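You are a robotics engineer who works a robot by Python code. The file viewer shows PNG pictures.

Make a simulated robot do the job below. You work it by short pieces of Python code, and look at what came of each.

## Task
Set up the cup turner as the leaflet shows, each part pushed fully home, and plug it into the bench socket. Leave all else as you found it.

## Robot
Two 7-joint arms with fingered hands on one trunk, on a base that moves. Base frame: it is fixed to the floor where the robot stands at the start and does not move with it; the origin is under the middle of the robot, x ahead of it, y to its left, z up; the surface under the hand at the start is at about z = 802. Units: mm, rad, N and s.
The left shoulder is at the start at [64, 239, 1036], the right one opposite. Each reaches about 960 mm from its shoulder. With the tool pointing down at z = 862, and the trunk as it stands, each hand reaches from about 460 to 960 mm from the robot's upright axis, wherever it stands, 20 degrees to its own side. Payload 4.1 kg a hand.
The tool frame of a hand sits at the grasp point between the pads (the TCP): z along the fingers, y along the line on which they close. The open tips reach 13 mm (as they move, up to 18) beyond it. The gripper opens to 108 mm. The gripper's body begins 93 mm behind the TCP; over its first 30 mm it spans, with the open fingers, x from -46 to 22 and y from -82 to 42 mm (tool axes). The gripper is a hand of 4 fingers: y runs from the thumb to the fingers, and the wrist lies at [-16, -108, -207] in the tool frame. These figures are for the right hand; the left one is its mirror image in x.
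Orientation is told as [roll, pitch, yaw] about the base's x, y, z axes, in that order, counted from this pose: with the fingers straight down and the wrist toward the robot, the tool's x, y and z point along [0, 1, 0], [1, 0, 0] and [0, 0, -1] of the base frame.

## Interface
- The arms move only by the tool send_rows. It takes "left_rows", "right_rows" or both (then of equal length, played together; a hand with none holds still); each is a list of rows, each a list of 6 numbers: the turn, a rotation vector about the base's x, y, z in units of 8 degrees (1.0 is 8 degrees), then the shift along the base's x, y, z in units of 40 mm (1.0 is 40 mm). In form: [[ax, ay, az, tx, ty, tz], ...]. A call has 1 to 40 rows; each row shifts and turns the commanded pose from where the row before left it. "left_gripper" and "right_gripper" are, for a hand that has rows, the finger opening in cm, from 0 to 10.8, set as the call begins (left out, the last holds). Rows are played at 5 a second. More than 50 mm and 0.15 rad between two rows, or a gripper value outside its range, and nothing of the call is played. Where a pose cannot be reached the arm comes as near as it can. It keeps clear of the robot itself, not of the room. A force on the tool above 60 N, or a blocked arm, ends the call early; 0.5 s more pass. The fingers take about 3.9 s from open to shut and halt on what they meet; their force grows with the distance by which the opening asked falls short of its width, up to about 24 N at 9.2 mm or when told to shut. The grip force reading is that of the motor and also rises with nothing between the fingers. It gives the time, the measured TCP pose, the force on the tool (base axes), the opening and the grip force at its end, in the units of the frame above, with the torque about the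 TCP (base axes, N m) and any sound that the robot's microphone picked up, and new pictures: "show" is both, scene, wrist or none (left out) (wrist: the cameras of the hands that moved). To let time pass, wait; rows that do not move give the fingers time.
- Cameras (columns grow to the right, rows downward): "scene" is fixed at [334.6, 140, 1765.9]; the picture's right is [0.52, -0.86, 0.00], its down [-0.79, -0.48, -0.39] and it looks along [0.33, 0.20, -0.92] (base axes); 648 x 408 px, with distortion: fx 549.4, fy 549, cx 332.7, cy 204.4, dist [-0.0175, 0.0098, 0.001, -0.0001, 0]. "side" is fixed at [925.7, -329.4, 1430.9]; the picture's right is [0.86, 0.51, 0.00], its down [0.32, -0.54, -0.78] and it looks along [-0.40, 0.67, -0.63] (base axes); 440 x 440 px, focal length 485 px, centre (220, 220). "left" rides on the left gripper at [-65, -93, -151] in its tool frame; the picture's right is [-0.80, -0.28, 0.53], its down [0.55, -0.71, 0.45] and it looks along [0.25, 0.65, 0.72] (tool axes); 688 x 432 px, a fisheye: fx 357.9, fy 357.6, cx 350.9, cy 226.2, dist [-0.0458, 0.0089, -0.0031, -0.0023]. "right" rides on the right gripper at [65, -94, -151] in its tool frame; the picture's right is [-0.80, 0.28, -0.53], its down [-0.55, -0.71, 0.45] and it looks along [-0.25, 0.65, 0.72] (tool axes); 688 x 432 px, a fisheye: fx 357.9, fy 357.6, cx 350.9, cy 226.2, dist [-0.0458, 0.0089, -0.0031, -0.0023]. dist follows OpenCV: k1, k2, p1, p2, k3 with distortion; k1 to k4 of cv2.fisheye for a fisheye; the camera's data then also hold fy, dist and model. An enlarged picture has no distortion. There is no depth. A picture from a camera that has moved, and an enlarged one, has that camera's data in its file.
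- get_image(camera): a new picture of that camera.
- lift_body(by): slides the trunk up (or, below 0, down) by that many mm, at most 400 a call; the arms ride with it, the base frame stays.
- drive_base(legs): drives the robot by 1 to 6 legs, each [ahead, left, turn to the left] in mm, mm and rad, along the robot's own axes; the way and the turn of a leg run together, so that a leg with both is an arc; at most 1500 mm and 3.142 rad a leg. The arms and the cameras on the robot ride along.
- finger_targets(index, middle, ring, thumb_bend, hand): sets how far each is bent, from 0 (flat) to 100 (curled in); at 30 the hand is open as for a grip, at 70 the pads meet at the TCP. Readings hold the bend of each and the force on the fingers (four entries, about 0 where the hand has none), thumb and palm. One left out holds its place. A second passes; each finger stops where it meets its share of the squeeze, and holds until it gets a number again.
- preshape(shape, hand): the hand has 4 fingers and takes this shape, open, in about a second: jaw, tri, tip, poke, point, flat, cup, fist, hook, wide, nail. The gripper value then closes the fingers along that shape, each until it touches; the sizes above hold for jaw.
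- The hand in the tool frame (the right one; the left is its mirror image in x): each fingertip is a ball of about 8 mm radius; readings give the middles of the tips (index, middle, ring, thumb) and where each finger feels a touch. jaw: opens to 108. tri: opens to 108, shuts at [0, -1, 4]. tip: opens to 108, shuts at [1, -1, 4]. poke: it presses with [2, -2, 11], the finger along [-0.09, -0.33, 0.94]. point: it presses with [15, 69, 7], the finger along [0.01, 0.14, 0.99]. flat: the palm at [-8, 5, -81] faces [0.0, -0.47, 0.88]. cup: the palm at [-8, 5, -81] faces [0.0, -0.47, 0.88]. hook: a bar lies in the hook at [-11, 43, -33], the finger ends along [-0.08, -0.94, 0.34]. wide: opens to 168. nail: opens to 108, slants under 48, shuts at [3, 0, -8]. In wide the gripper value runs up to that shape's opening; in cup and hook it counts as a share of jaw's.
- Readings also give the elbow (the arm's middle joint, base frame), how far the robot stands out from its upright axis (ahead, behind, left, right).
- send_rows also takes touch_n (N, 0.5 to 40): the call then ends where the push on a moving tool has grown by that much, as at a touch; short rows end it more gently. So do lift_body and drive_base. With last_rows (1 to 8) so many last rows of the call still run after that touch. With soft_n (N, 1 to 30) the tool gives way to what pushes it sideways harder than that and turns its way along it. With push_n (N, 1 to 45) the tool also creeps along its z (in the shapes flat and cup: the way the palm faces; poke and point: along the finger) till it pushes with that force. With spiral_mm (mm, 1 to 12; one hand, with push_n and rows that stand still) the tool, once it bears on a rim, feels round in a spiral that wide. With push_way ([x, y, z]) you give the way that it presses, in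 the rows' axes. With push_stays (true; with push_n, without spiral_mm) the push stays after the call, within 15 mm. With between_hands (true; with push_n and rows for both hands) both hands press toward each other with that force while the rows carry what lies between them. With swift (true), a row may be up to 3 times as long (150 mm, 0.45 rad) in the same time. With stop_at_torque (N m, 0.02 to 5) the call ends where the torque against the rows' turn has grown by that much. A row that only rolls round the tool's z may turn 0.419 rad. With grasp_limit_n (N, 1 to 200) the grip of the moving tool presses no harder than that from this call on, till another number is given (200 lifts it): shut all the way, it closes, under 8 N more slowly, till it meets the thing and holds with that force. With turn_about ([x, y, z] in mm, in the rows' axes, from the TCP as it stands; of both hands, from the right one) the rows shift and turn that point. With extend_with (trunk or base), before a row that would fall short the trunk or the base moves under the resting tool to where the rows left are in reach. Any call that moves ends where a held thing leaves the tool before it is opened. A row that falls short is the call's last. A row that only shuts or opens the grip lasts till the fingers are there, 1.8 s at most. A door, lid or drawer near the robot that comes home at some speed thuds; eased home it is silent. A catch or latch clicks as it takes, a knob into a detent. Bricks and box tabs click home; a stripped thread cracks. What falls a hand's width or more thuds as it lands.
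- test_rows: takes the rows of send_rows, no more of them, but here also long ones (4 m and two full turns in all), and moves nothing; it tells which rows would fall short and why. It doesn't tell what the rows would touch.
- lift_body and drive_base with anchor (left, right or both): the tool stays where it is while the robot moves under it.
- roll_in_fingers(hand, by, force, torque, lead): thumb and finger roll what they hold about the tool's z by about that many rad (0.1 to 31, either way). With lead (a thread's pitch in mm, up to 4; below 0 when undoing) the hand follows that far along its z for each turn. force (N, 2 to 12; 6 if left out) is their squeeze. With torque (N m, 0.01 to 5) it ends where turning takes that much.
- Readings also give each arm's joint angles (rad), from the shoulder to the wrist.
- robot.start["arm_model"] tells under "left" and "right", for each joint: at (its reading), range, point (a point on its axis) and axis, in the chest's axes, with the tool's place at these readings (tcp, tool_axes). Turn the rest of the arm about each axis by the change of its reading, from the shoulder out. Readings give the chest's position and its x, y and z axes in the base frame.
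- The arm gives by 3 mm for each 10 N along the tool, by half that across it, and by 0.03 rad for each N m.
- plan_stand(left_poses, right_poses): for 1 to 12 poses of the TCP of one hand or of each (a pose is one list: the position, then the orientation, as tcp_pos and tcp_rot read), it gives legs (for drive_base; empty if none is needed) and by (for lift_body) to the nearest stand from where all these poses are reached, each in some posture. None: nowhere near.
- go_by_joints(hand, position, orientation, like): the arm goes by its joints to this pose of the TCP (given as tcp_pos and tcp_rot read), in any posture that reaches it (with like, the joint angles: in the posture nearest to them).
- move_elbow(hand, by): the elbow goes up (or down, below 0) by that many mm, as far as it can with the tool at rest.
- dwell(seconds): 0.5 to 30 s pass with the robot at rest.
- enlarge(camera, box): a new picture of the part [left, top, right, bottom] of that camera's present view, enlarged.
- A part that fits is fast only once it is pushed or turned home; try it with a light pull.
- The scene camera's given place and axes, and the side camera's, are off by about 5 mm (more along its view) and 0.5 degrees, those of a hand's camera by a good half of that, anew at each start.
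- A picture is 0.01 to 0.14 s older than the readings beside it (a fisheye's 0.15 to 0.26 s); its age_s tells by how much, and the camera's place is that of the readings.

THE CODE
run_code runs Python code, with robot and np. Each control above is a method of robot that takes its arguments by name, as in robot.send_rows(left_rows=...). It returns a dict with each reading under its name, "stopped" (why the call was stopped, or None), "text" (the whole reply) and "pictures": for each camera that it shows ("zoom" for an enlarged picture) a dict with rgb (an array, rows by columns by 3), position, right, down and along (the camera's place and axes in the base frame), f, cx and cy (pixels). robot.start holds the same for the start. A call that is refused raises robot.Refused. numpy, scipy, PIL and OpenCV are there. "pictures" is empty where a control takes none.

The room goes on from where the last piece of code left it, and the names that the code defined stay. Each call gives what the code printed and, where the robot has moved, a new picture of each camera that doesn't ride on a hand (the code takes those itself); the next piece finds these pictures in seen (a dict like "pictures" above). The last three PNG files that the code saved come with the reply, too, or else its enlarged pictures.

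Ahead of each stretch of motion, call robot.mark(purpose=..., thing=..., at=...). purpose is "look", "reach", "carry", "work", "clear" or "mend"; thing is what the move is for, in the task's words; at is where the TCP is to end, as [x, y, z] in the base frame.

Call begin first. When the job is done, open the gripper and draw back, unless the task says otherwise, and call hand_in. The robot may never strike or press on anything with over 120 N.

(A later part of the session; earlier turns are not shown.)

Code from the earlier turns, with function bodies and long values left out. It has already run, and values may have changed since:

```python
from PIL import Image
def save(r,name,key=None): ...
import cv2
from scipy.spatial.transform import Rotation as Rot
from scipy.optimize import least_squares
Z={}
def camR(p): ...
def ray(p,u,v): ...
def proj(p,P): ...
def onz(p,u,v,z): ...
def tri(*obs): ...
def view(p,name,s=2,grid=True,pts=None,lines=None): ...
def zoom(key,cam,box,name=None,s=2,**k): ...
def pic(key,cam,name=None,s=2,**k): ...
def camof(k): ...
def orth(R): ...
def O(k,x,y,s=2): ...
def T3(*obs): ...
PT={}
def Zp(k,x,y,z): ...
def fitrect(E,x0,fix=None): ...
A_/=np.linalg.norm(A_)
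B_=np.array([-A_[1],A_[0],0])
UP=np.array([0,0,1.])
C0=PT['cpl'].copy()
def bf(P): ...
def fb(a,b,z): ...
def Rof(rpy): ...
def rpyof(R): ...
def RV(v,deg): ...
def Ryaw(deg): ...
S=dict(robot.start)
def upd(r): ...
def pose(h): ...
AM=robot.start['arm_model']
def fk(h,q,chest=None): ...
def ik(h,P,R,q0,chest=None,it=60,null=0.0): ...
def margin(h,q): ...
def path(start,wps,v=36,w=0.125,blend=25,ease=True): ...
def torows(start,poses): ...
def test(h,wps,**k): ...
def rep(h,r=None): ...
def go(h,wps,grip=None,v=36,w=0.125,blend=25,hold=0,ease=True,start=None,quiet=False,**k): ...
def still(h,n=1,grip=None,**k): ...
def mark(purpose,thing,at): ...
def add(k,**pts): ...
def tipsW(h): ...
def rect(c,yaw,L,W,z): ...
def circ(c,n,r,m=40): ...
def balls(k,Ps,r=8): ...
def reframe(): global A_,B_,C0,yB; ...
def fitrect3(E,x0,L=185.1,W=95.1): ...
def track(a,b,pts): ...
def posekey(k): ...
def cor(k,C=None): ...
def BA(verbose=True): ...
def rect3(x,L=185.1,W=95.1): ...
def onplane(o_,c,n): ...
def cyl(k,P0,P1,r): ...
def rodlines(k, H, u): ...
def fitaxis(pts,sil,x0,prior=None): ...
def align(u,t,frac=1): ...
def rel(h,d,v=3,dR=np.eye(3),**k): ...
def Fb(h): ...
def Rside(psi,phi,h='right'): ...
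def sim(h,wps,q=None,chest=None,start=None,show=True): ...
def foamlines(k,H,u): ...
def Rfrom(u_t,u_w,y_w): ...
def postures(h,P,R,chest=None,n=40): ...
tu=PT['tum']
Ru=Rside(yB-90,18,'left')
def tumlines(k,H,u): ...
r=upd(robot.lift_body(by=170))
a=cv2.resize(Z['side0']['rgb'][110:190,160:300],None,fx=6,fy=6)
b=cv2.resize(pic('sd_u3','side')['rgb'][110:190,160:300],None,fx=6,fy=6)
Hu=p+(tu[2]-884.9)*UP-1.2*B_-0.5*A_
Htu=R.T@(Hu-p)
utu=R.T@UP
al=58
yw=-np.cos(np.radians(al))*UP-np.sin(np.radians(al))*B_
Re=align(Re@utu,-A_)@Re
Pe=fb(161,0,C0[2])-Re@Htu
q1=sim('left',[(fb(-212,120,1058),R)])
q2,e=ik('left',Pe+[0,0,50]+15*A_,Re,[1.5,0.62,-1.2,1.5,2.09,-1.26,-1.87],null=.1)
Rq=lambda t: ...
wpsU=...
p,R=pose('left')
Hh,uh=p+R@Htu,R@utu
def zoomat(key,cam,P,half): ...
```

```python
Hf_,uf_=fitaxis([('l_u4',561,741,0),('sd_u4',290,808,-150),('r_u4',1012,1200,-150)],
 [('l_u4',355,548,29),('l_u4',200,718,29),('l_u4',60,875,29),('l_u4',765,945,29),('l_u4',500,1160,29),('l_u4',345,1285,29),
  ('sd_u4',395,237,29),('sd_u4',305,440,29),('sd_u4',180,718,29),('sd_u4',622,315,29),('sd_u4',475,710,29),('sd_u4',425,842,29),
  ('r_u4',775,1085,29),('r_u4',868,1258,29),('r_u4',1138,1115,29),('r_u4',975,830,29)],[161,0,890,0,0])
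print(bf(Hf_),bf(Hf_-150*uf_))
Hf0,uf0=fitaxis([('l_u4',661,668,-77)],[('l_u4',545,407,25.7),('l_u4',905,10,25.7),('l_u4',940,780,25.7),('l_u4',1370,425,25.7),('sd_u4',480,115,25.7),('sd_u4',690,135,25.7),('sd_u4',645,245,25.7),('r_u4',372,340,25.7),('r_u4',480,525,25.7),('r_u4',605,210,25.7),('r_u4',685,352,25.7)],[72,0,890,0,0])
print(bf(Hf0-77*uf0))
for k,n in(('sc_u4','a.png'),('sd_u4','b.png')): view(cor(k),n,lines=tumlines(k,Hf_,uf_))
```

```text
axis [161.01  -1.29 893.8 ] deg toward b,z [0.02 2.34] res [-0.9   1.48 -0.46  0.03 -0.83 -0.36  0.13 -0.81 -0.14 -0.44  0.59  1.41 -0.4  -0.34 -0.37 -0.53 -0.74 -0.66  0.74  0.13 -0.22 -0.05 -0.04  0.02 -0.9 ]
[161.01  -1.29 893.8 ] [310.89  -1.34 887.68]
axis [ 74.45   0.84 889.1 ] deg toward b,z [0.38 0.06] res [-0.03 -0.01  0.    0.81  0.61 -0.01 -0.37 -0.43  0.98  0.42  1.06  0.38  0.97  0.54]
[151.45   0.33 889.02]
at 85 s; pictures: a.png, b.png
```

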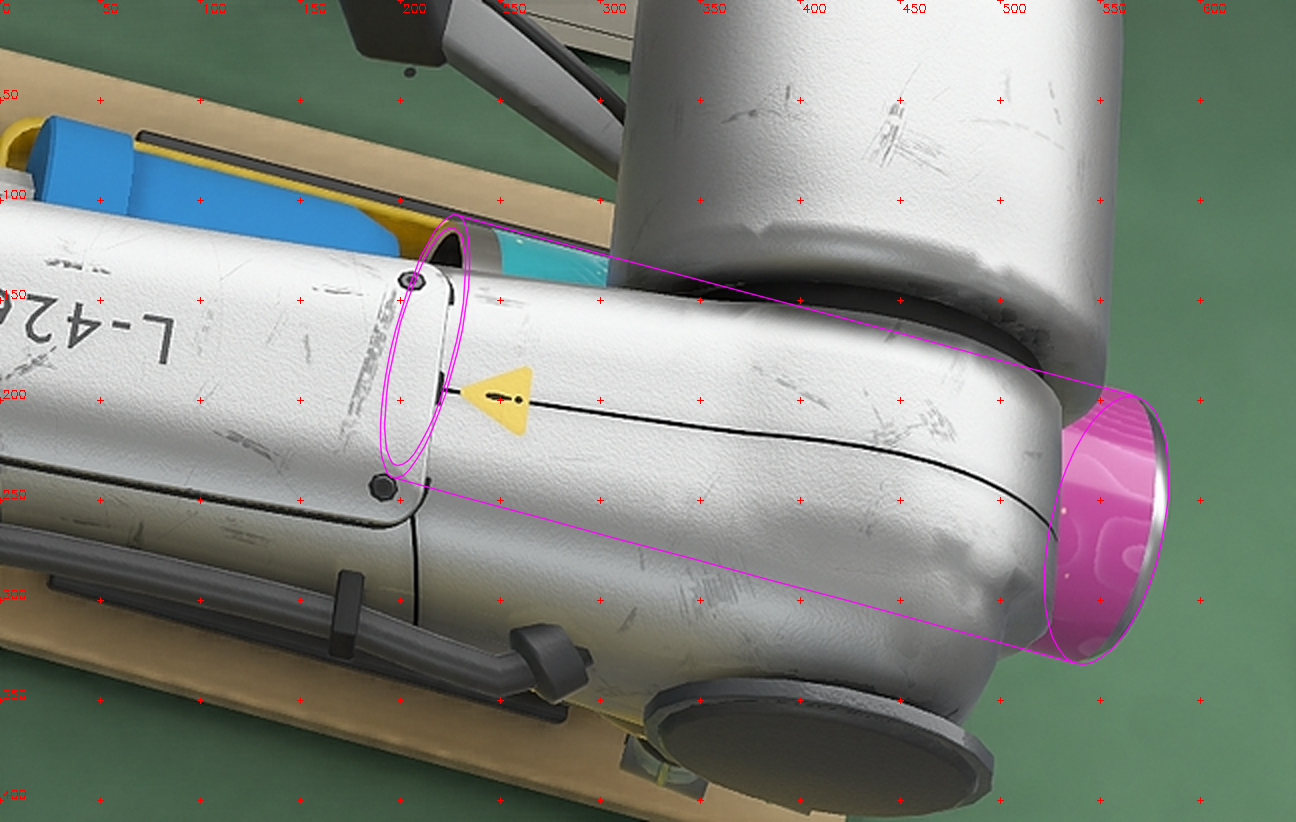

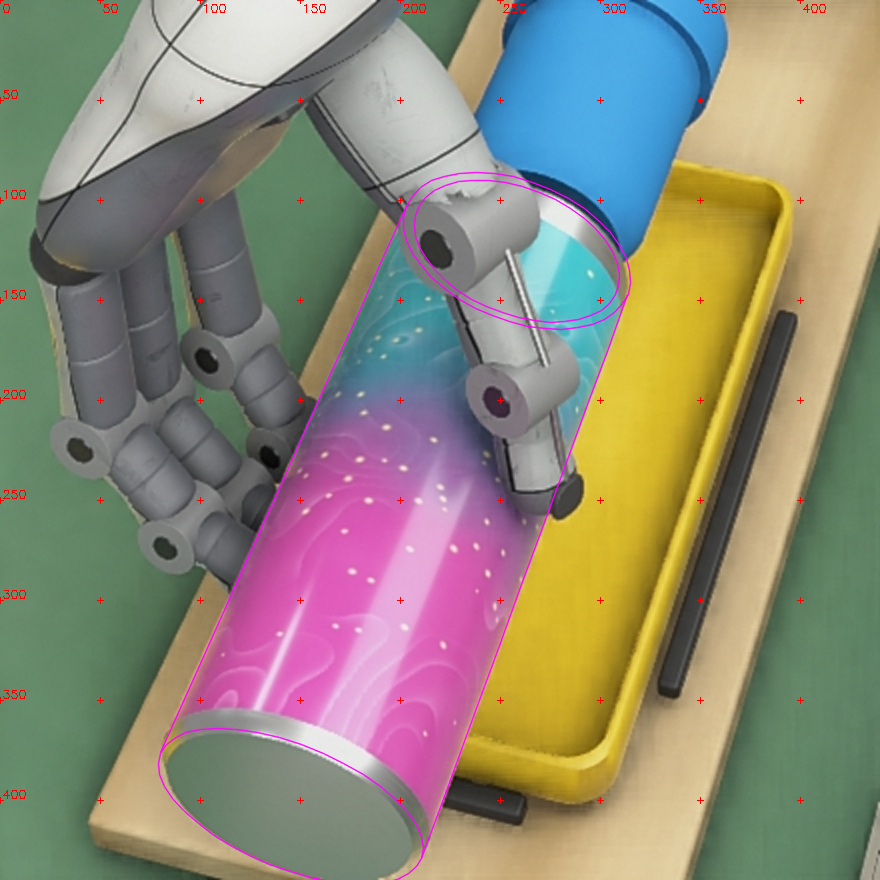

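```python
sil=[('l_u4',200,718),('l_u4',60,875),('l_u4',765,945),('l_u4',500,1160),('l_u4',345,1285),
  ('sd_u4',395,237),('sd_u4',305,440),('sd_u4',180,718),('sd_u4',622,315),('sd_u4',475,710),('sd_u4',425,842),
  ('r_u4',775,1085),('r_u4',868,1258),('r_u4',1138,1115),('r_u4',975,830),('sc_u4',500,230),('sc_u4',605,258),('sc_u4',1120,390),('sc_u4',1050,657)]
cir=[('sd_u4',541,190,0,0),('sd_u4',590,227,0,0),('sd_u4',620,268,0,0),
     ('l_u4',367,578,0,1),('l_u4',400,552,0,1),('l_u4',756,905,0,1),('l_u4',728,932,0,1),('l_u4',600,663,0,1),('l_u4',520,803,0,1),
     ('sd_u4',165,770,1,2),('sd_u4',240,729,1,2),('sd_u4',415,835,1,2),('sd_u4',340,757,1,2),('sd_u4',240,857,1,2),('sc_u4',1169,480,1,2),('r_u4',893,1279,1,2),('r_u4',1137,1133,1,2)]
def f(x):
    u=-A_+x[3]*B_+x[4]*UP; u/=np.linalg.norm(u); H=fb(*x[:3]); L=x[5]; rr=x[6:9]; r=[]
    for k,a,b in sil:
        o,d=ray(*O(k,a,b)); n=np.cross(d,u); r.append(abs((o-H)@n)/np.linalg.norm(n)-rr[0])
    for k,a,b,e,j in cir:
        c=H-e*L*u; o,d=ray(*O(k,a,b)); v=circ(c,u,rr[j]-(0.5 if j==0 else 0),2000)-o; r.append(np.linalg.norm(v-np.outer(v@d,d),axis=1).min())
    return np.r_[r,(L-150)/3]
s=least_squares(f,[161,-1.8,890,0,0,150,29,26.4,27],diff_step=None); print(s.x,np.degrees(s.x[3:5]),s.fun)
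```

```text
[161.92  -1.79 891.41  -0.     0.02 148.77  29.15  26.5   28.33] [-0.22  1.19] [ 0.63  1.4   0.11 -0.04 -0.22 -0.35 -0.75 -0.89  0.48 -0.02 -0.33 -0.37  0.2  -0.59 -0.47  0.38  0.16  0.19  0.53  1.01  0.45  0.41  0.07  0.29  0.23  0.49
  0.05  0.21  0.93  0.38  0.16  0.93  0.55  0.08  0.9   0.1  -0.41]
at 85 s; pictures: none, as the robot has not moved
```

```python
p,R=pose('left'); x=s.x; u=-A_+x[3]*B_+x[4]*UP; u/=np.linalg.norm(u); H=fb(*x[:3])
Htu,utu=R.T@(H-p),R.T@u
R2=align(u,-A_)@R; P2=fb(154,0.2,889.8)-R2@Htu
mark('work','tumbler',P2-64.5*A_)
r=go('left',[(P2,R2),(P2-68.5*A_,R2)],v=4,blend=0,touch_n=14); print(Fb('left'))
p,R=pose('left'); Hh=p+R@Htu; print(bf(Hh),bf(S['left_elbow']))
zoomat('l_u5','left',Hh,130); zoomat('sd_u5','side',Hh+55*A_,75); zoomat('r_u5','right',Hh+40*A_,85)
for k,n in(('l_u5','a.png'),('sd_u5','b.png'),('r_u5','c.png')): view(cor(k),n,lines=None if k[0]=='l' else tumlines(k,fb(89.5,0,C0[2]),-A_))
```

```text
left t 90.1 stop: None | pos [640.9  43.5 888.3] bf [156.07  -0.04 888.3 ] rpy [  19.6    31.68 -164.04] 
  F [0.7, -11.1, -2.9] T [0.06, -0.01, -0.02] w 47.6 gf 24.2 ff [13.0, 7.6, 3.7, 0.0, 21.9, 0.0] 
  tips [[-9.8, 31.8, 3.9], [10.7, 33.2, 4.4], [26.6, 32.4, 0.4], [3.4, -36.0, 3.5]] q [1.007, 0.597, -0.939, 1.808, 1.316, -1.52, -1.799]
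  > left_touch: [[-9.7, 27.9, 3.7], [9.7, 28.1, 4.5], [26.6, 26.8, 1.1], [3.7, -29.6, 2.1]]
  > left joints allow a turn about the tool's z of: [2.967, -2.443]
  > heard: snap
[10.88 -2.31 -2.9 ]
[ 90.24   0.99 889.73] [-223.28 -129.23 1063.5 ]
at 90 s; pictures: scene, side, a.png, b.png, c.png
```

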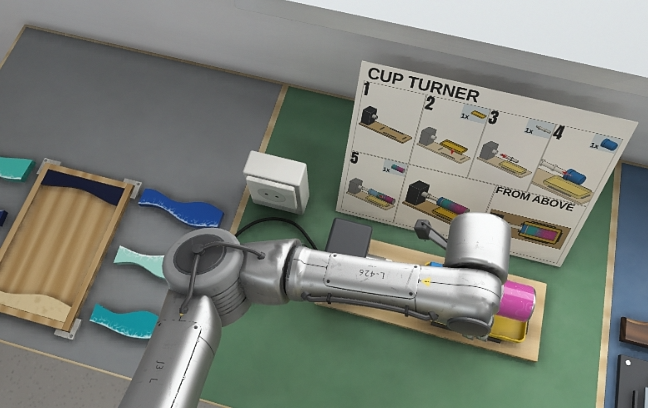

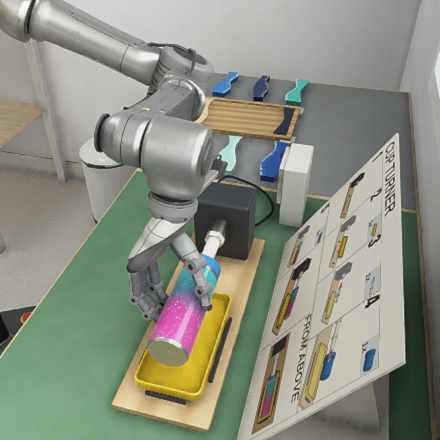

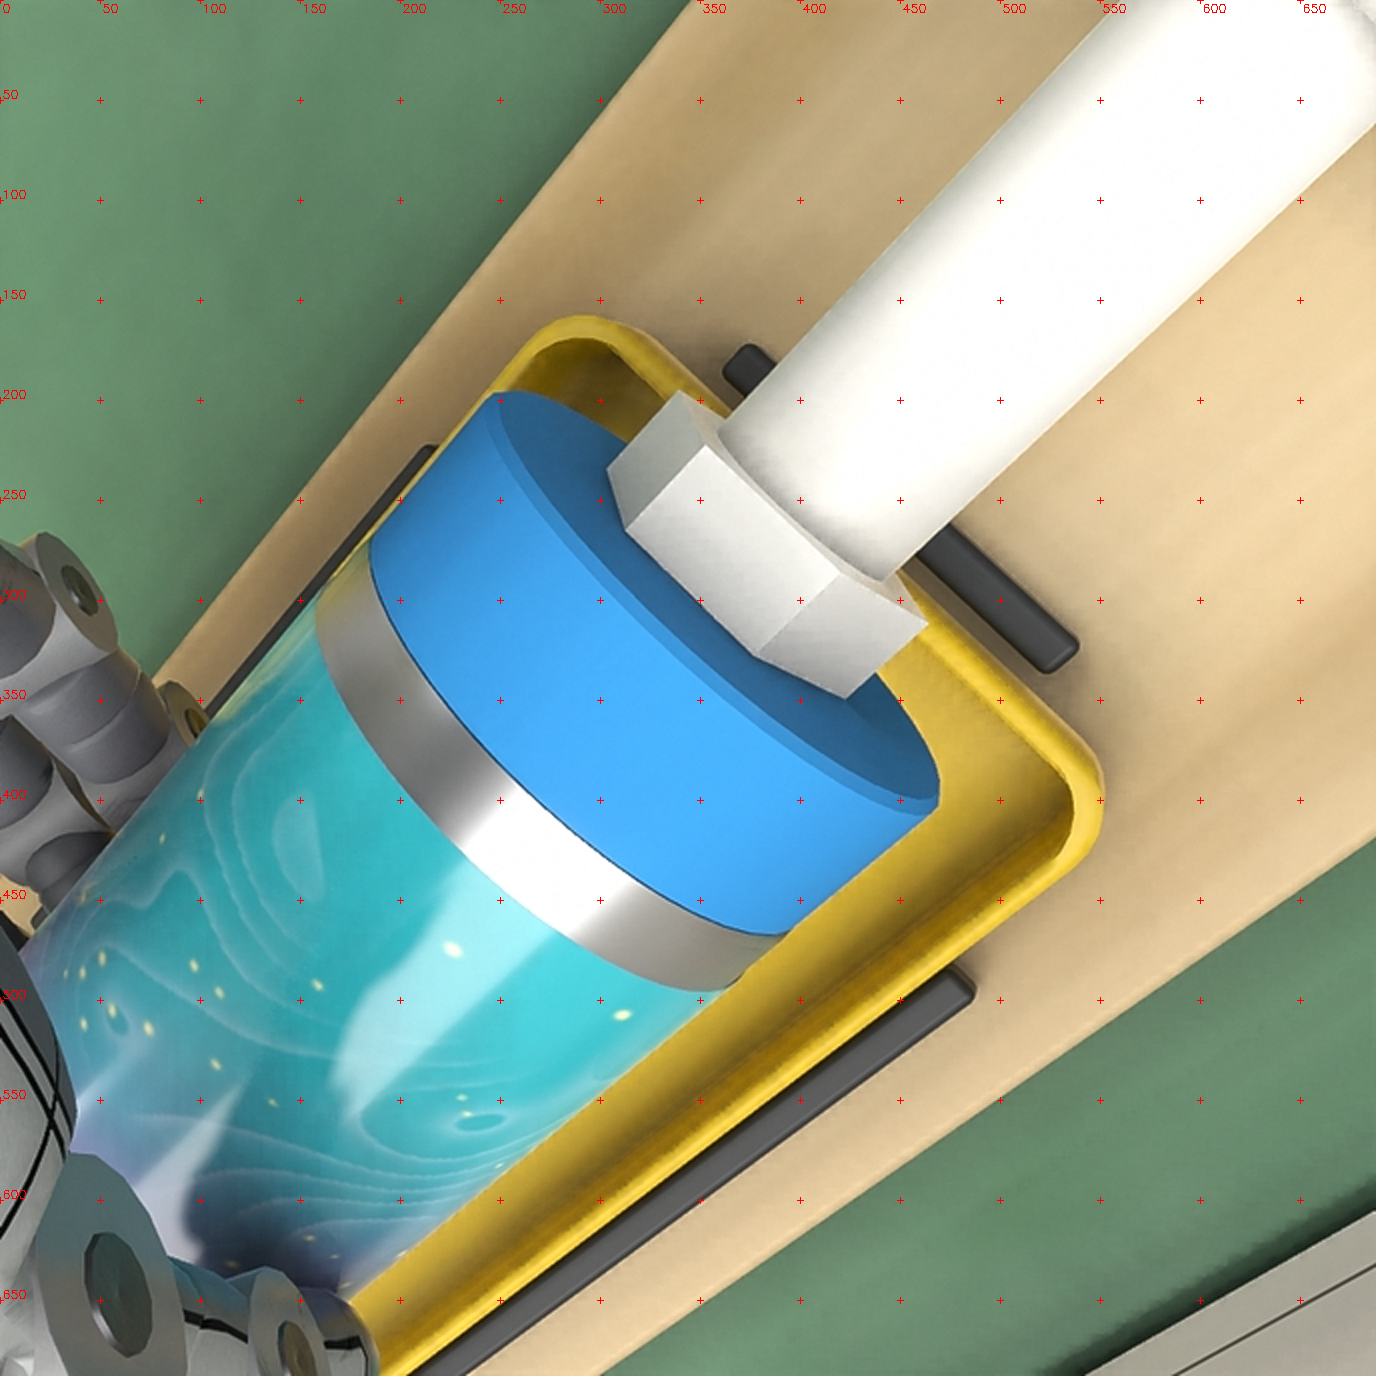

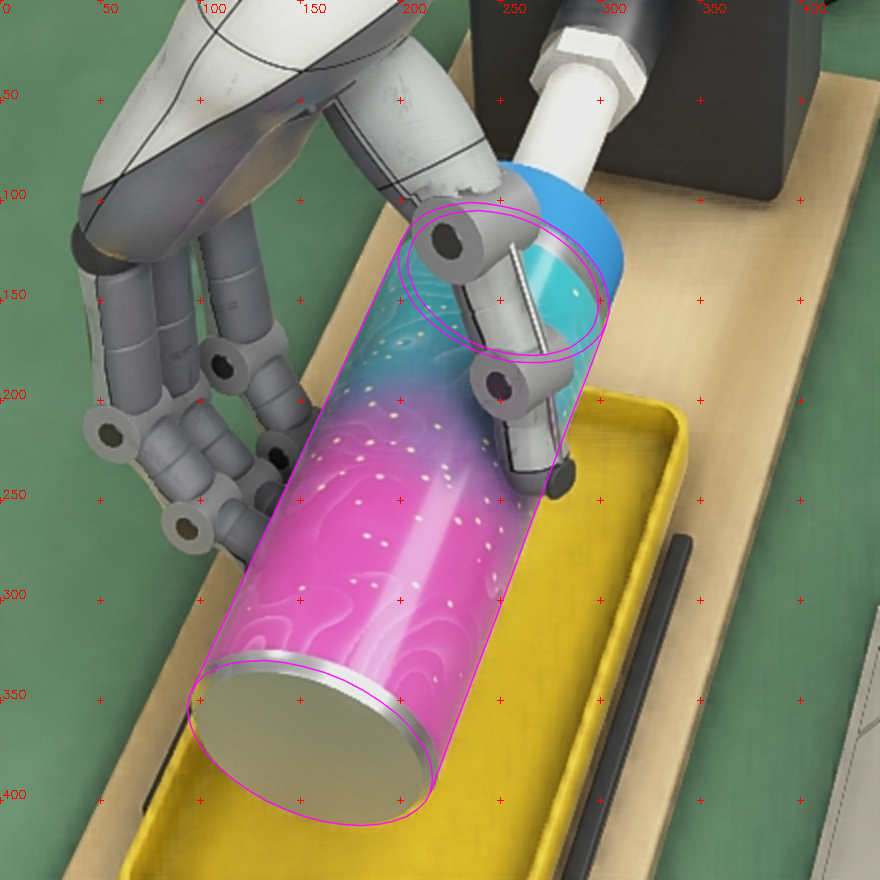

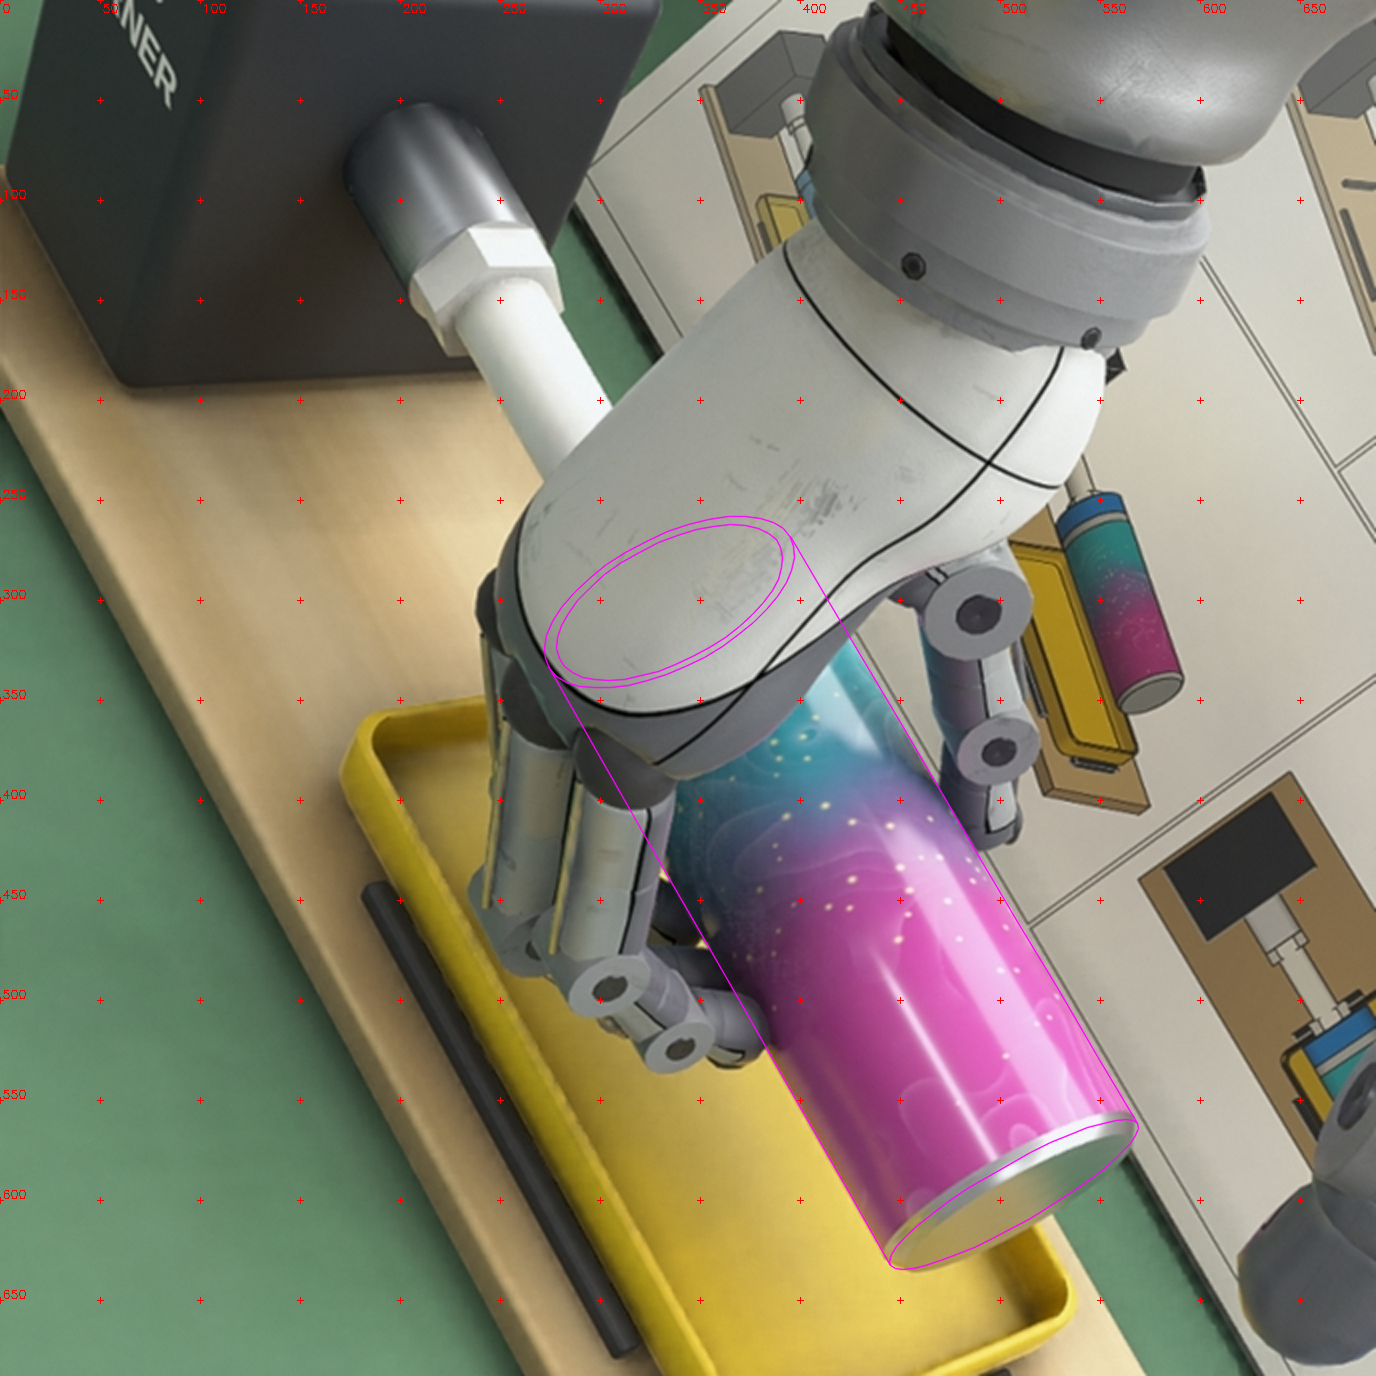

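```python
p,R=pose('left')
mark('work','tumbler',p+2*A_)
r=rel('left',8.3*A_-0.5*B_,v=3,hold=2); print(Fb('left'))
BA(False); reframe()
print(bf(PT['pinU']),bf(PT['pinD']),bf(PT['holeL']),bf(PT['holeR']))
print('pinU base',*[ (bf(x),e) for x,e in [T3(('sc_plug',602,440),('l_plug',750,648),('r_f2',209,648),('r_f1',361,641))]])
print('pinD base',*[ (bf(x),e) for x,e in [T3(('sc_plug',622,477),('l_plug',765,740),('r_f2',272,698),('r_f1',404,676))]])
print('boot end',*[ (bf(x),e) for x,e in [T3(('sc_plug',390,316),('l_plug',407,892))]])
def plugframe(pv,cv):
    pv=pv/np.linalg.norm(pv); cv=cv-pv*(cv@pv); cv/=np.linalg.norm(cv); return np.array([pv,cv,np.cross(cv,pv)]).T
PD=dict(p=24,c=36,n=36,pin=19,boot=12,br=5)
def pluglines(k,F,M):   # F: middle of the pin face, M: columns pin way, cord way, pin line
    pv,cv,nv=M.T; L=[]
    V=lambda i,j,l:F-pv*PD['p']*i+cv*PD['c']/2*j+nv*PD['n']/2*l
    for i in(0,1): L.append(np.array([V(i,1,1),V(i,1,-1),V(i,-1,-1),V(i,-1,1),V(i,1,1)]))
    for j in(1,-1):
        for l in(1,-1): L.append(np.array([V(0,j,l),V(1,j,l)]))
    for l in(1,-1): L+=cyl(k,F+9.5*l*nv,F+9.5*l*nv+PD['pin']*pv,2)
    b=F-pv*PD['p']/2+cv*PD['c']/2; L+=cyl(k,b,b+PD['boot']*cv,PD['br'])
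    return L
tipc=(PT['pinU']+PT['pinD'])/2
pv=RV(UP,6)@(-B_); cv=RV(UP,6)@(-A_); M0=plugframe(pv,cv); F0=tipc-18.5*pv; print(M0,bf(F0))
for k,n in(('sc_plug','a.png'),('l_plug','b.png'),('r_f2','c.png')): view(cor(k),n,lines=pluglines(k,F0,M0))
```

```text
left t 91.8 stop: None | pos [640.9  42.4 889. ] bf [157.13  -0.33 889.  ] rpy [  19.31   31.8  -163.92] 
  F [-3.3, 6.3, -1.8] T [-0.01, 0.0, 0.01] w 47.4 gf 24.0 ff [13.3, 8.1, 4.3, 0.0, 22.7, 0.0] 
  tips [[-9.8, 31.8, 3.9], [8.5, 34.2, 4.0], [26.9, 32.5, 0.3], [2.6, -35.1, 3.4]] q [1.014, 0.585, -0.942, 1.796, 1.314, -1.525, -1.792]
  > left_mean force: [-3.42, 4.8, -2.0]
  > left_touch: [[-9.0, 28.0, 3.9], [8.9, 29.3, 4.5], [26.3, 27.9, 2.6], [3.5, -29.9, 3.5]]
  > right_mean force: [0.05, -0.02, 0.32]
  > left joints allow a turn about the tool's z of: [2.967, -2.443]
[-5.54 -2.   -2.  ]
{'scene': array([ 1.55, -1.86,  4.19, -0.72,  6.05,  7.62]), 'side': array([-0.91, -1.62,  1.55, -3.45, -6.1 ,  4.32]), 'left': array([ 3.78,  2.65, -4.3 ,  2.21,  0.54,  1.81]), 'right': array([-0.87, -0.93, -0.77, -6.22, -1.05,  0.56])} rms 0.3734838763642066
yB 15.643643048912713 C0 [598.75 193.81 889.17] board z 812.1897661114903
[-210.22  -96.32  828.38] [-210.12  -96.33  809.94] [-226.75   75.92  889.15] [-207.91   75.91  889.15]
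pinU base (array([-212.12,  -78.39,  828.24]), array([0.36, 0.31, 0.25, 0.38]))
pinD base (array([-211.96,  -78.98,  809.63]), array([0.62, 0.59, 0.25, 0.93]))
boot end (array([-247.12,  -67.29,  818.49]), array([0.01, 0.01]))
[[-0.93 -0.37  0.  ]
 [-0.37  0.93  0.  ]
 [ 0.    0.    1.  ]] [-212.1   -77.93  819.16]
at 92 s; pictures: scene, side, a.png, b.png, c.png
```

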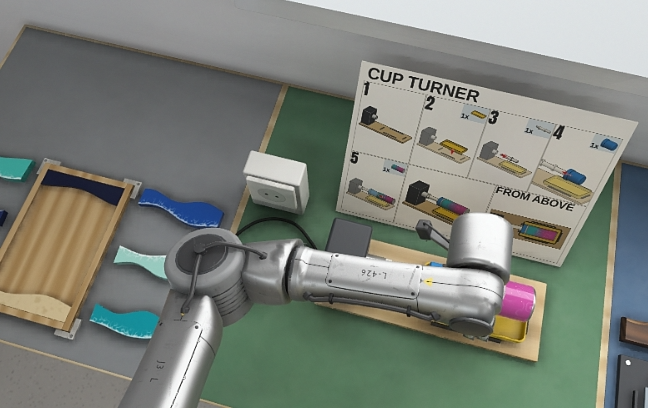

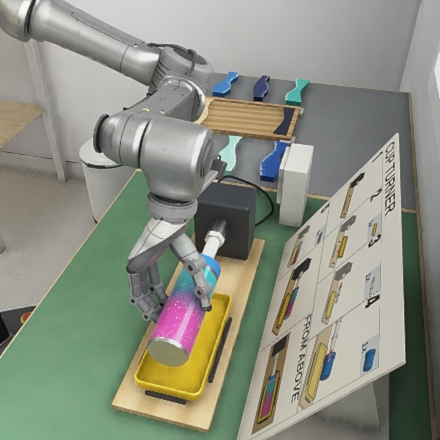

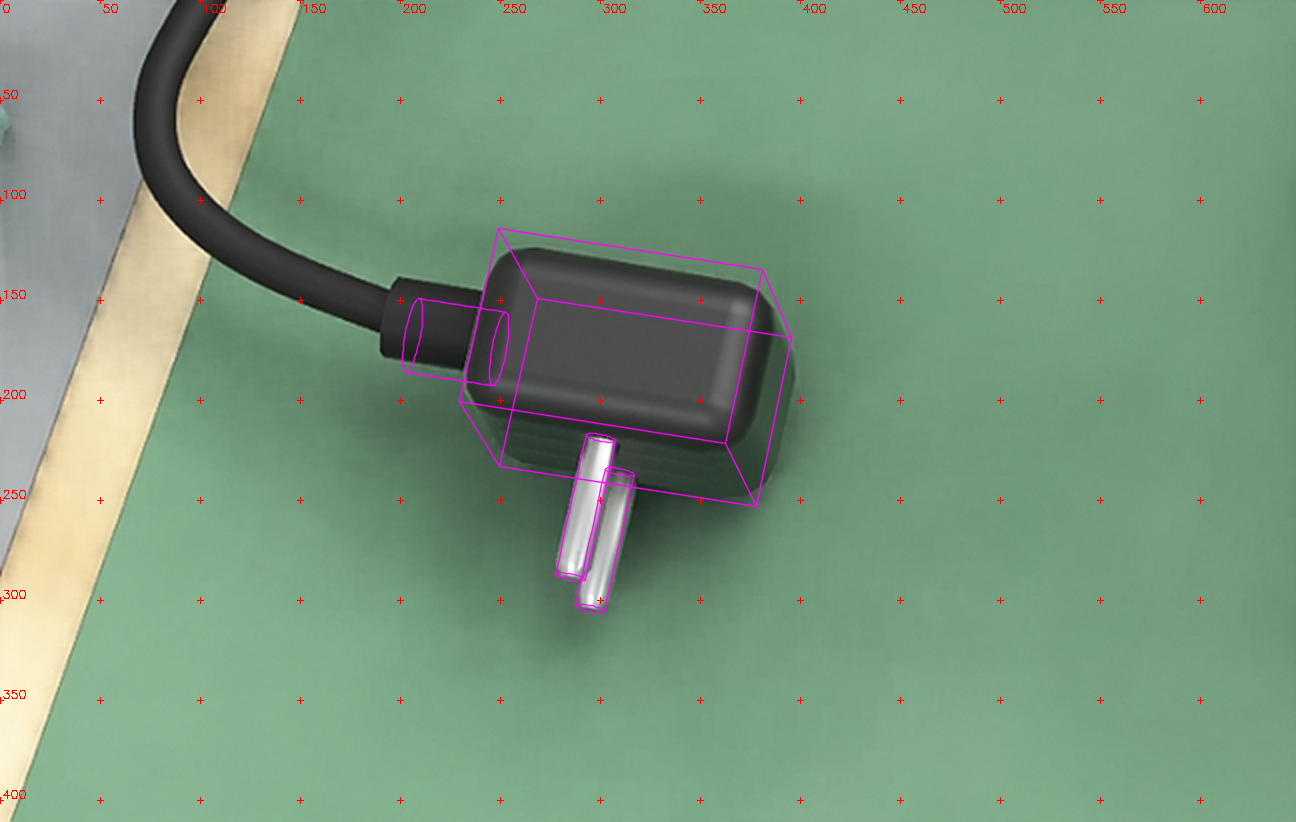

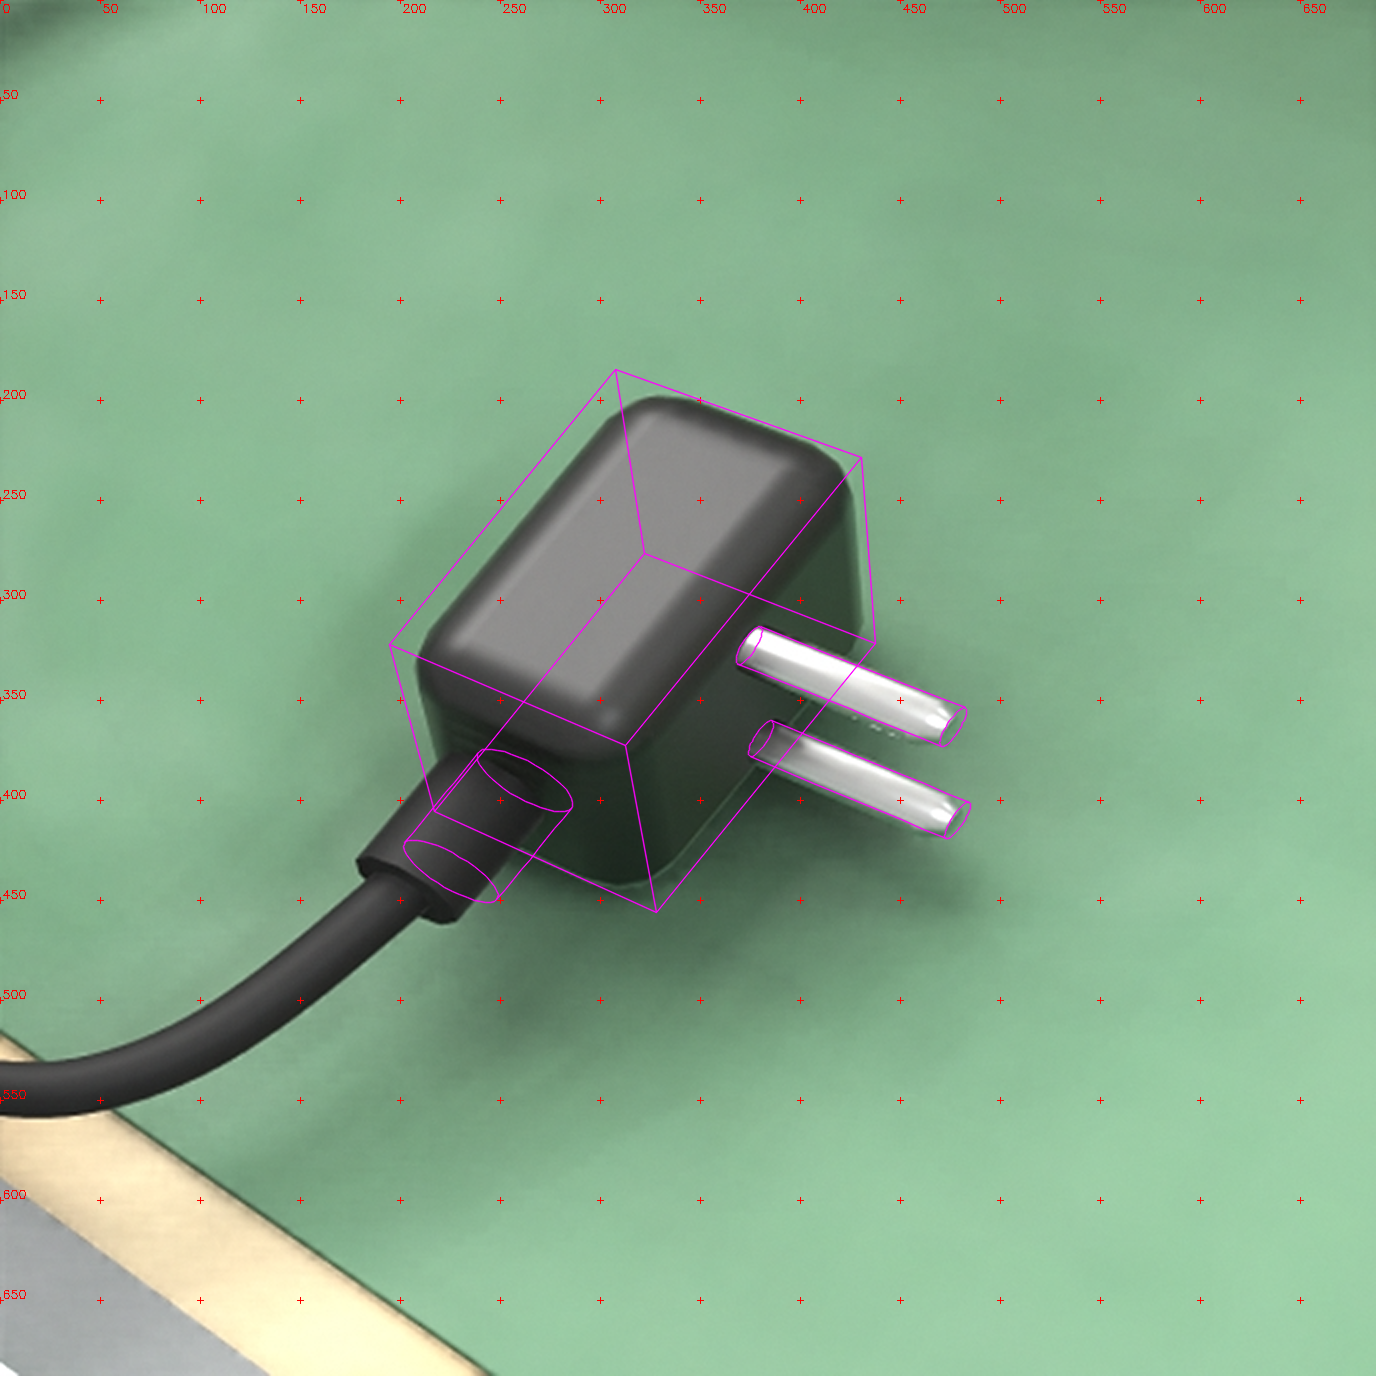

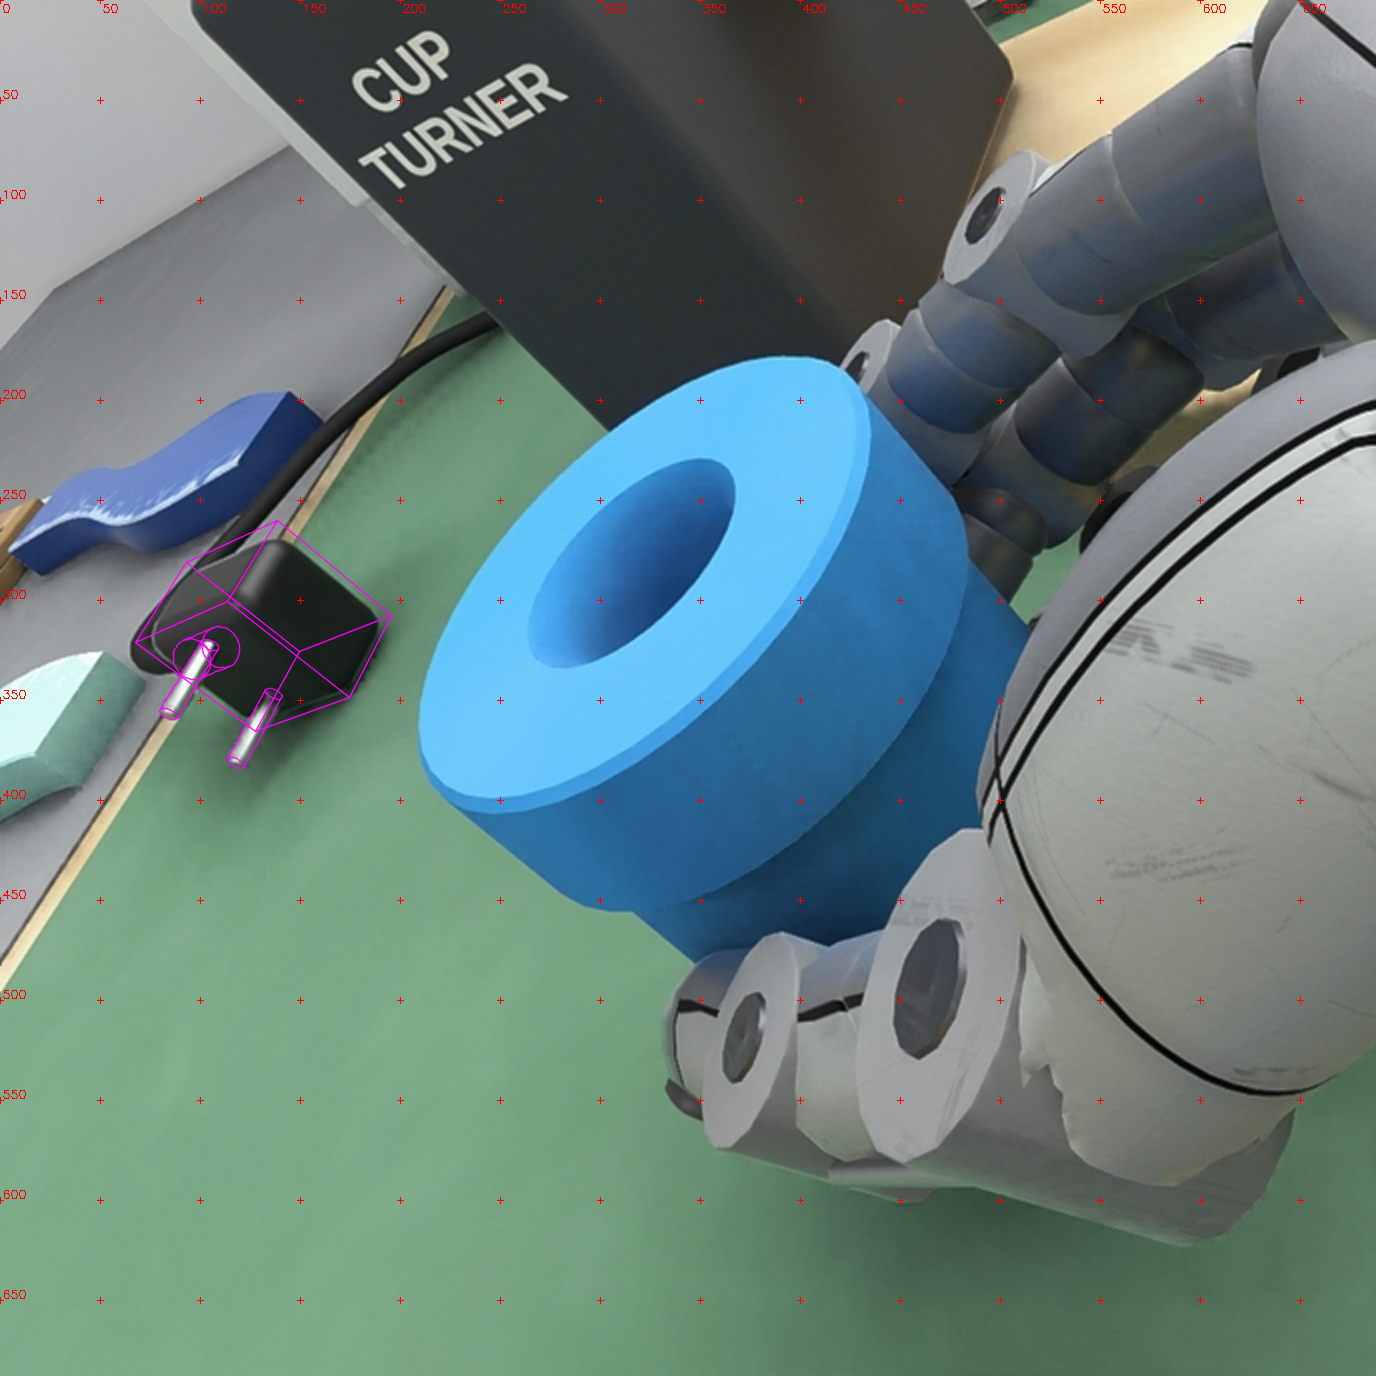

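```python
PD.update(p=22,c=36,n=34,pin=18.5,boot=16,br=5.5)
def pluglines(k,F,M,body=True):
    pv,cv,nv=M.T; L=[]
    V=lambda i,j,l:F-pv*PD['p']*i+cv*PD['c']/2*j+nv*PD['n']/2*l
    if body:
        for i in(0,1): L.append(np.array([V(i,1,1),V(i,1,-1),V(i,-1,-1),V(i,-1,1),V(i,1,1)]))
        for j in(1,-1):
            for l in(1,-1): L.append(np.array([V(0,j,l),V(1,j,l)]))
        b=F-pv*14.5+cv*PD['c']/2; L+=cyl(k,b,b+PD['boot']*cv,PD['br'])
    for l in(1,-1): L+=cyl(k,F+9.4*l*nv,F+9.4*l*nv+PD['pin']*pv,2)
    return L
Hs=(PT['holeL']+PT['holeR'])/2; Ms=plugframe(B_,UP); print(Ms[:,2]@A_)
p,R=pose('left')
for th in(25,):
    pv,cv,nv=M0.T; zt=-np.cos(np.radians(th))*nv+np.sin(np.radians(th))*pv
    Rg=np.array([np.cross(-cv,zt),-cv,zt]).T
    Pg=F0-10*pv+12.7*nv-3*zt
    dR=Ms@M0.T; Rs=dR@Rg; Ps=Hs+dR@(Pg-F0)
    rv=Rot.from_matrix(dR).as_rotvec(); 
    if rv[2]>0: rv=rv*(1-2*np.pi/np.linalg.norm(rv))
    print('turn',np.degrees(np.linalg.norm(rv)),rv@A_,rv@B_,rv[2])
    Rm=lambda f:Rot.from_rotvec(rv*f).as_matrix()@Rg
    rv0=Rot.from_matrix(Rg@R.T).as_rotvec(); R0m=lambda f:Rot.from_rotvec(rv0*f).as_matrix()@R
    wpsA=[(p-65*R[:,2],R),(fb(0,-70,1000),R0m(.4)),(fb(-170,-65,990),R0m(.85)),(Pg+[0,0,60],Rg)]
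    wpsB=[(Pg,Rg),(Pg+[0,0,50],Rg),(fb(-220,-60,900),Rm(.33)),(fb(-228,-40,905),Rm(.66)),(Ps-75*B_,Rs),(Ps,Rs)]
    sim('left',wpsA+wpsB); test('left',wpsA+wpsB)
```

```text
-1.0
turn 184.2416709352817 2.2722297013779573 0.11908251267018677 -2.2722297013779573
err 0.000 q [ 1.05  0.68 -0.91  1.97  1.41 -1.56 -1.68] margin 0.44 elbow [-245. -121. 1095.] wrist [  83.  -47. 1169.]
err 0.000 q [ 1.    1.02 -0.73  2.09  1.85 -1.51 -1.05] margin 0.42 elbow [-364. -150. 1149.] wrist [ -53.  -23. 1223.]
err 0.000 q [ 0.74  1.4  -0.62  1.9   2.2  -1.38 -0.76] margin 0.61 elbow [-480. -245. 1192.] wrist [-268.   24. 1183.]
err 0.000 q [ 0.55  1.38 -0.66  1.77  2.18 -1.26 -0.74] margin 0.69 elbow [-493. -267. 1159.] wrist [-332.   24. 1075.]
err 0.000 q [ 0.51  1.29 -0.7   1.7   2.1  -1.23 -0.8 ] margin 0.76 elbow [-483. -265. 1123.] wrist [-332.   24. 1015.]
err 0.000 q [ 0.53  1.36 -0.65  1.76  2.15 -1.26 -0.74] margin 0.71 elbow [-491. -268. 1150.] wrist [-332.   24. 1065.]
err 0.000 q [ 0.4   1.51 -0.55  2.17  1.78 -1.08 -1.37] margin 0.34 elbow [-520. -307. 1189.] wrist [-291.  -58. 1123.]
err 0.000 q [ 0.03  1.69 -0.51  2.33  1.36 -0.55 -2.18] margin 0.18 elbow [-543. -363. 1238.] wrist [-330. -137. 1092.]
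err 0.938 q [-0.25  0.92  0.18  2.05  1.57 -1.04 -2.98] margin 0.02 elbow [-495. -462.  983.] wrist [-412. -129.  991.]
err 0.981 q [-0.03  0.9   0.12  1.84  1.57 -1.11 -2.98] margin 0.02 elbow [-471. -394.  972.] wrist [-411.  -55.  990.]
every row is in reach
left fingertips at the last pose, as now bent (base frame): [[609.0, 435.0, 858.0], [595.0, 423.0, 856.0], [579.0, 415.0, 857.0], [599.0, 428.0, 925.0]]
at 92 s; pictures: scene, side
```

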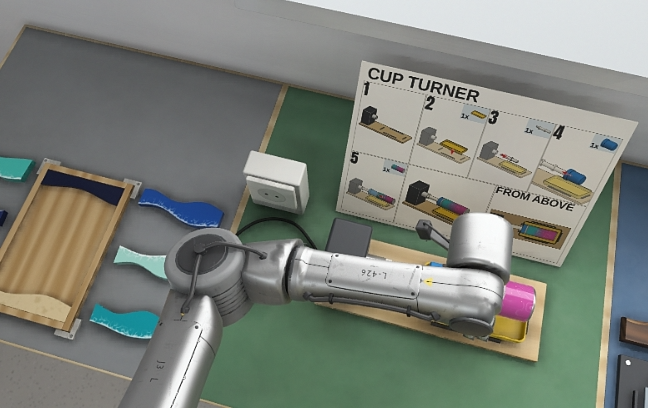

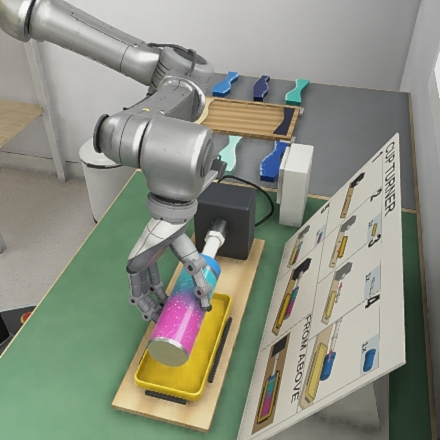

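```python
def ik_el(h,P,R,q0,ez):
    lo,hi=np.array(AM[h]['range']).T
    def f(q):
        p,Rr,pts,_=fk(h,q); return np.r_[(P-p)/100,Rot.from_matrix(R@Rr.T).as_rotvec()*3,(pts[3,2]-ez)/1000]
    s=least_squares(f,q0); return s.x,np.linalg.norm(s.fun[:6])
for ez in(1150,1220,1280,1340):
    q=np.array([0.51,1.29,-0.7,1.7,2.1,-1.23,-0.8]); st=wpsB[0]; print(ez)
    for w in wpsB:
        for P,Rr in path(st,[w],v=50,w=.15,ease=False): q,e=ik_el('left',P,Rr,q,ez)
        st=w; print('  ',q,round(e,3),bf(fk('left',q)[2][3]).round())
```

```text
1150
   [ 0.62  1.34 -0.87  1.7   2.19 -1.15 -0.85] 0.0 [-481. -254. 1150.]
   [ 0.53  1.36 -0.65  1.76  2.15 -1.26 -0.74] 0.0 [-491. -268. 1150.]
   [ 0.28  1.41 -0.37  2.17  1.72 -1.2  -1.34] 0.0 [-519. -314. 1150.]
   [-0.17  1.44 -0.14  2.32  1.36 -0.85 -2.27] 0.0 [-550. -394. 1150.]
   [-0.14  1.45 -0.27  2.    2.04 -0.5  -4.1 ] 0.0 [-549. -389. 1150.]
   [ 0.25  1.43 -0.58  1.76  2.21 -0.57 -4.22] 0.0 [-524. -324. 1150.]
1220
   [ 1.04  1.4  -1.47  1.66  2.47 -0.98 -1.06] 0.0 [-459. -219. 1220.]
   [ 0.9   1.47 -1.18  1.75  2.37 -1.09 -0.9 ] 0.0 [-480. -243. 1220.]
   [ 0.54  1.58 -0.75  2.18  1.82 -0.99 -1.39] 0.0 [-516. -299. 1220.]
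   [-0.05  1.64 -0.38  2.33  1.37 -0.61 -2.2 ] 0.0 [-547. -371. 1220.]
   [ 0.26  1.64 -0.79  1.94  2.58 -0.36 -4.52] 0.0 [-536. -340. 1220.]
   [ 0.75  1.55 -1.25  1.68  2.78 -0.47 -4.66] 0.0 [-504. -278. 1220.]
1280
   [ 1.47  1.3  -2.12  1.58  2.89 -0.89 -1.38] 0.0 [-405. -176. 1280.]
   [ 1.36  1.45 -1.8   1.7   2.64 -0.97 -1.12] 0.0 [-448. -214. 1280.]
   [ 1.08  1.65 -1.4   2.18  1.92 -0.8  -1.46] 0.0 [-500. -282. 1280.]
   [ 0.53  1.79 -1.11  2.35  1.3  -0.39 -2.11] 0.0 [-530. -343. 1280.]
   [ 1.26  1.65 -2.27  2.    0.93  0.43 -2.94] 0.0 [-502. -285. 1280.]
   [ 1.43  1.47 -2.46  1.76  0.95  0.58 -2.8 ] 0.0 [-459. -226. 1280.]
1340
   [ 1.72  0.97 -2.77  1.41  3.6  -1.01 -1.9 ] 0.003 [-292. -122. 1315.]
   [ 1.76  1.24 -2.46  1.58  3.14 -0.93 -1.53] 0.0 [-373. -169. 1340.]
   [ 1.72  1.59 -2.16  2.16  2.08 -0.61 -1.59] 0.0 [-467. -258. 1340.]
   [ 1.87  1.71 -2.71  2.29  0.82 -0.1  -1.69] 0.0 [-496. -304. 1340.]
   [ 1.72  1.21 -2.98  1.61  4.34 -0.92 -5.91] 0.002 [-379. -168. 1324.]
   [ 1.67  1.13 -2.9   1.39  4.27 -0.95 -5.69] 0.004 [-356. -149. 1306.]
at 92 s; pictures: none, as the robot has not moved
```

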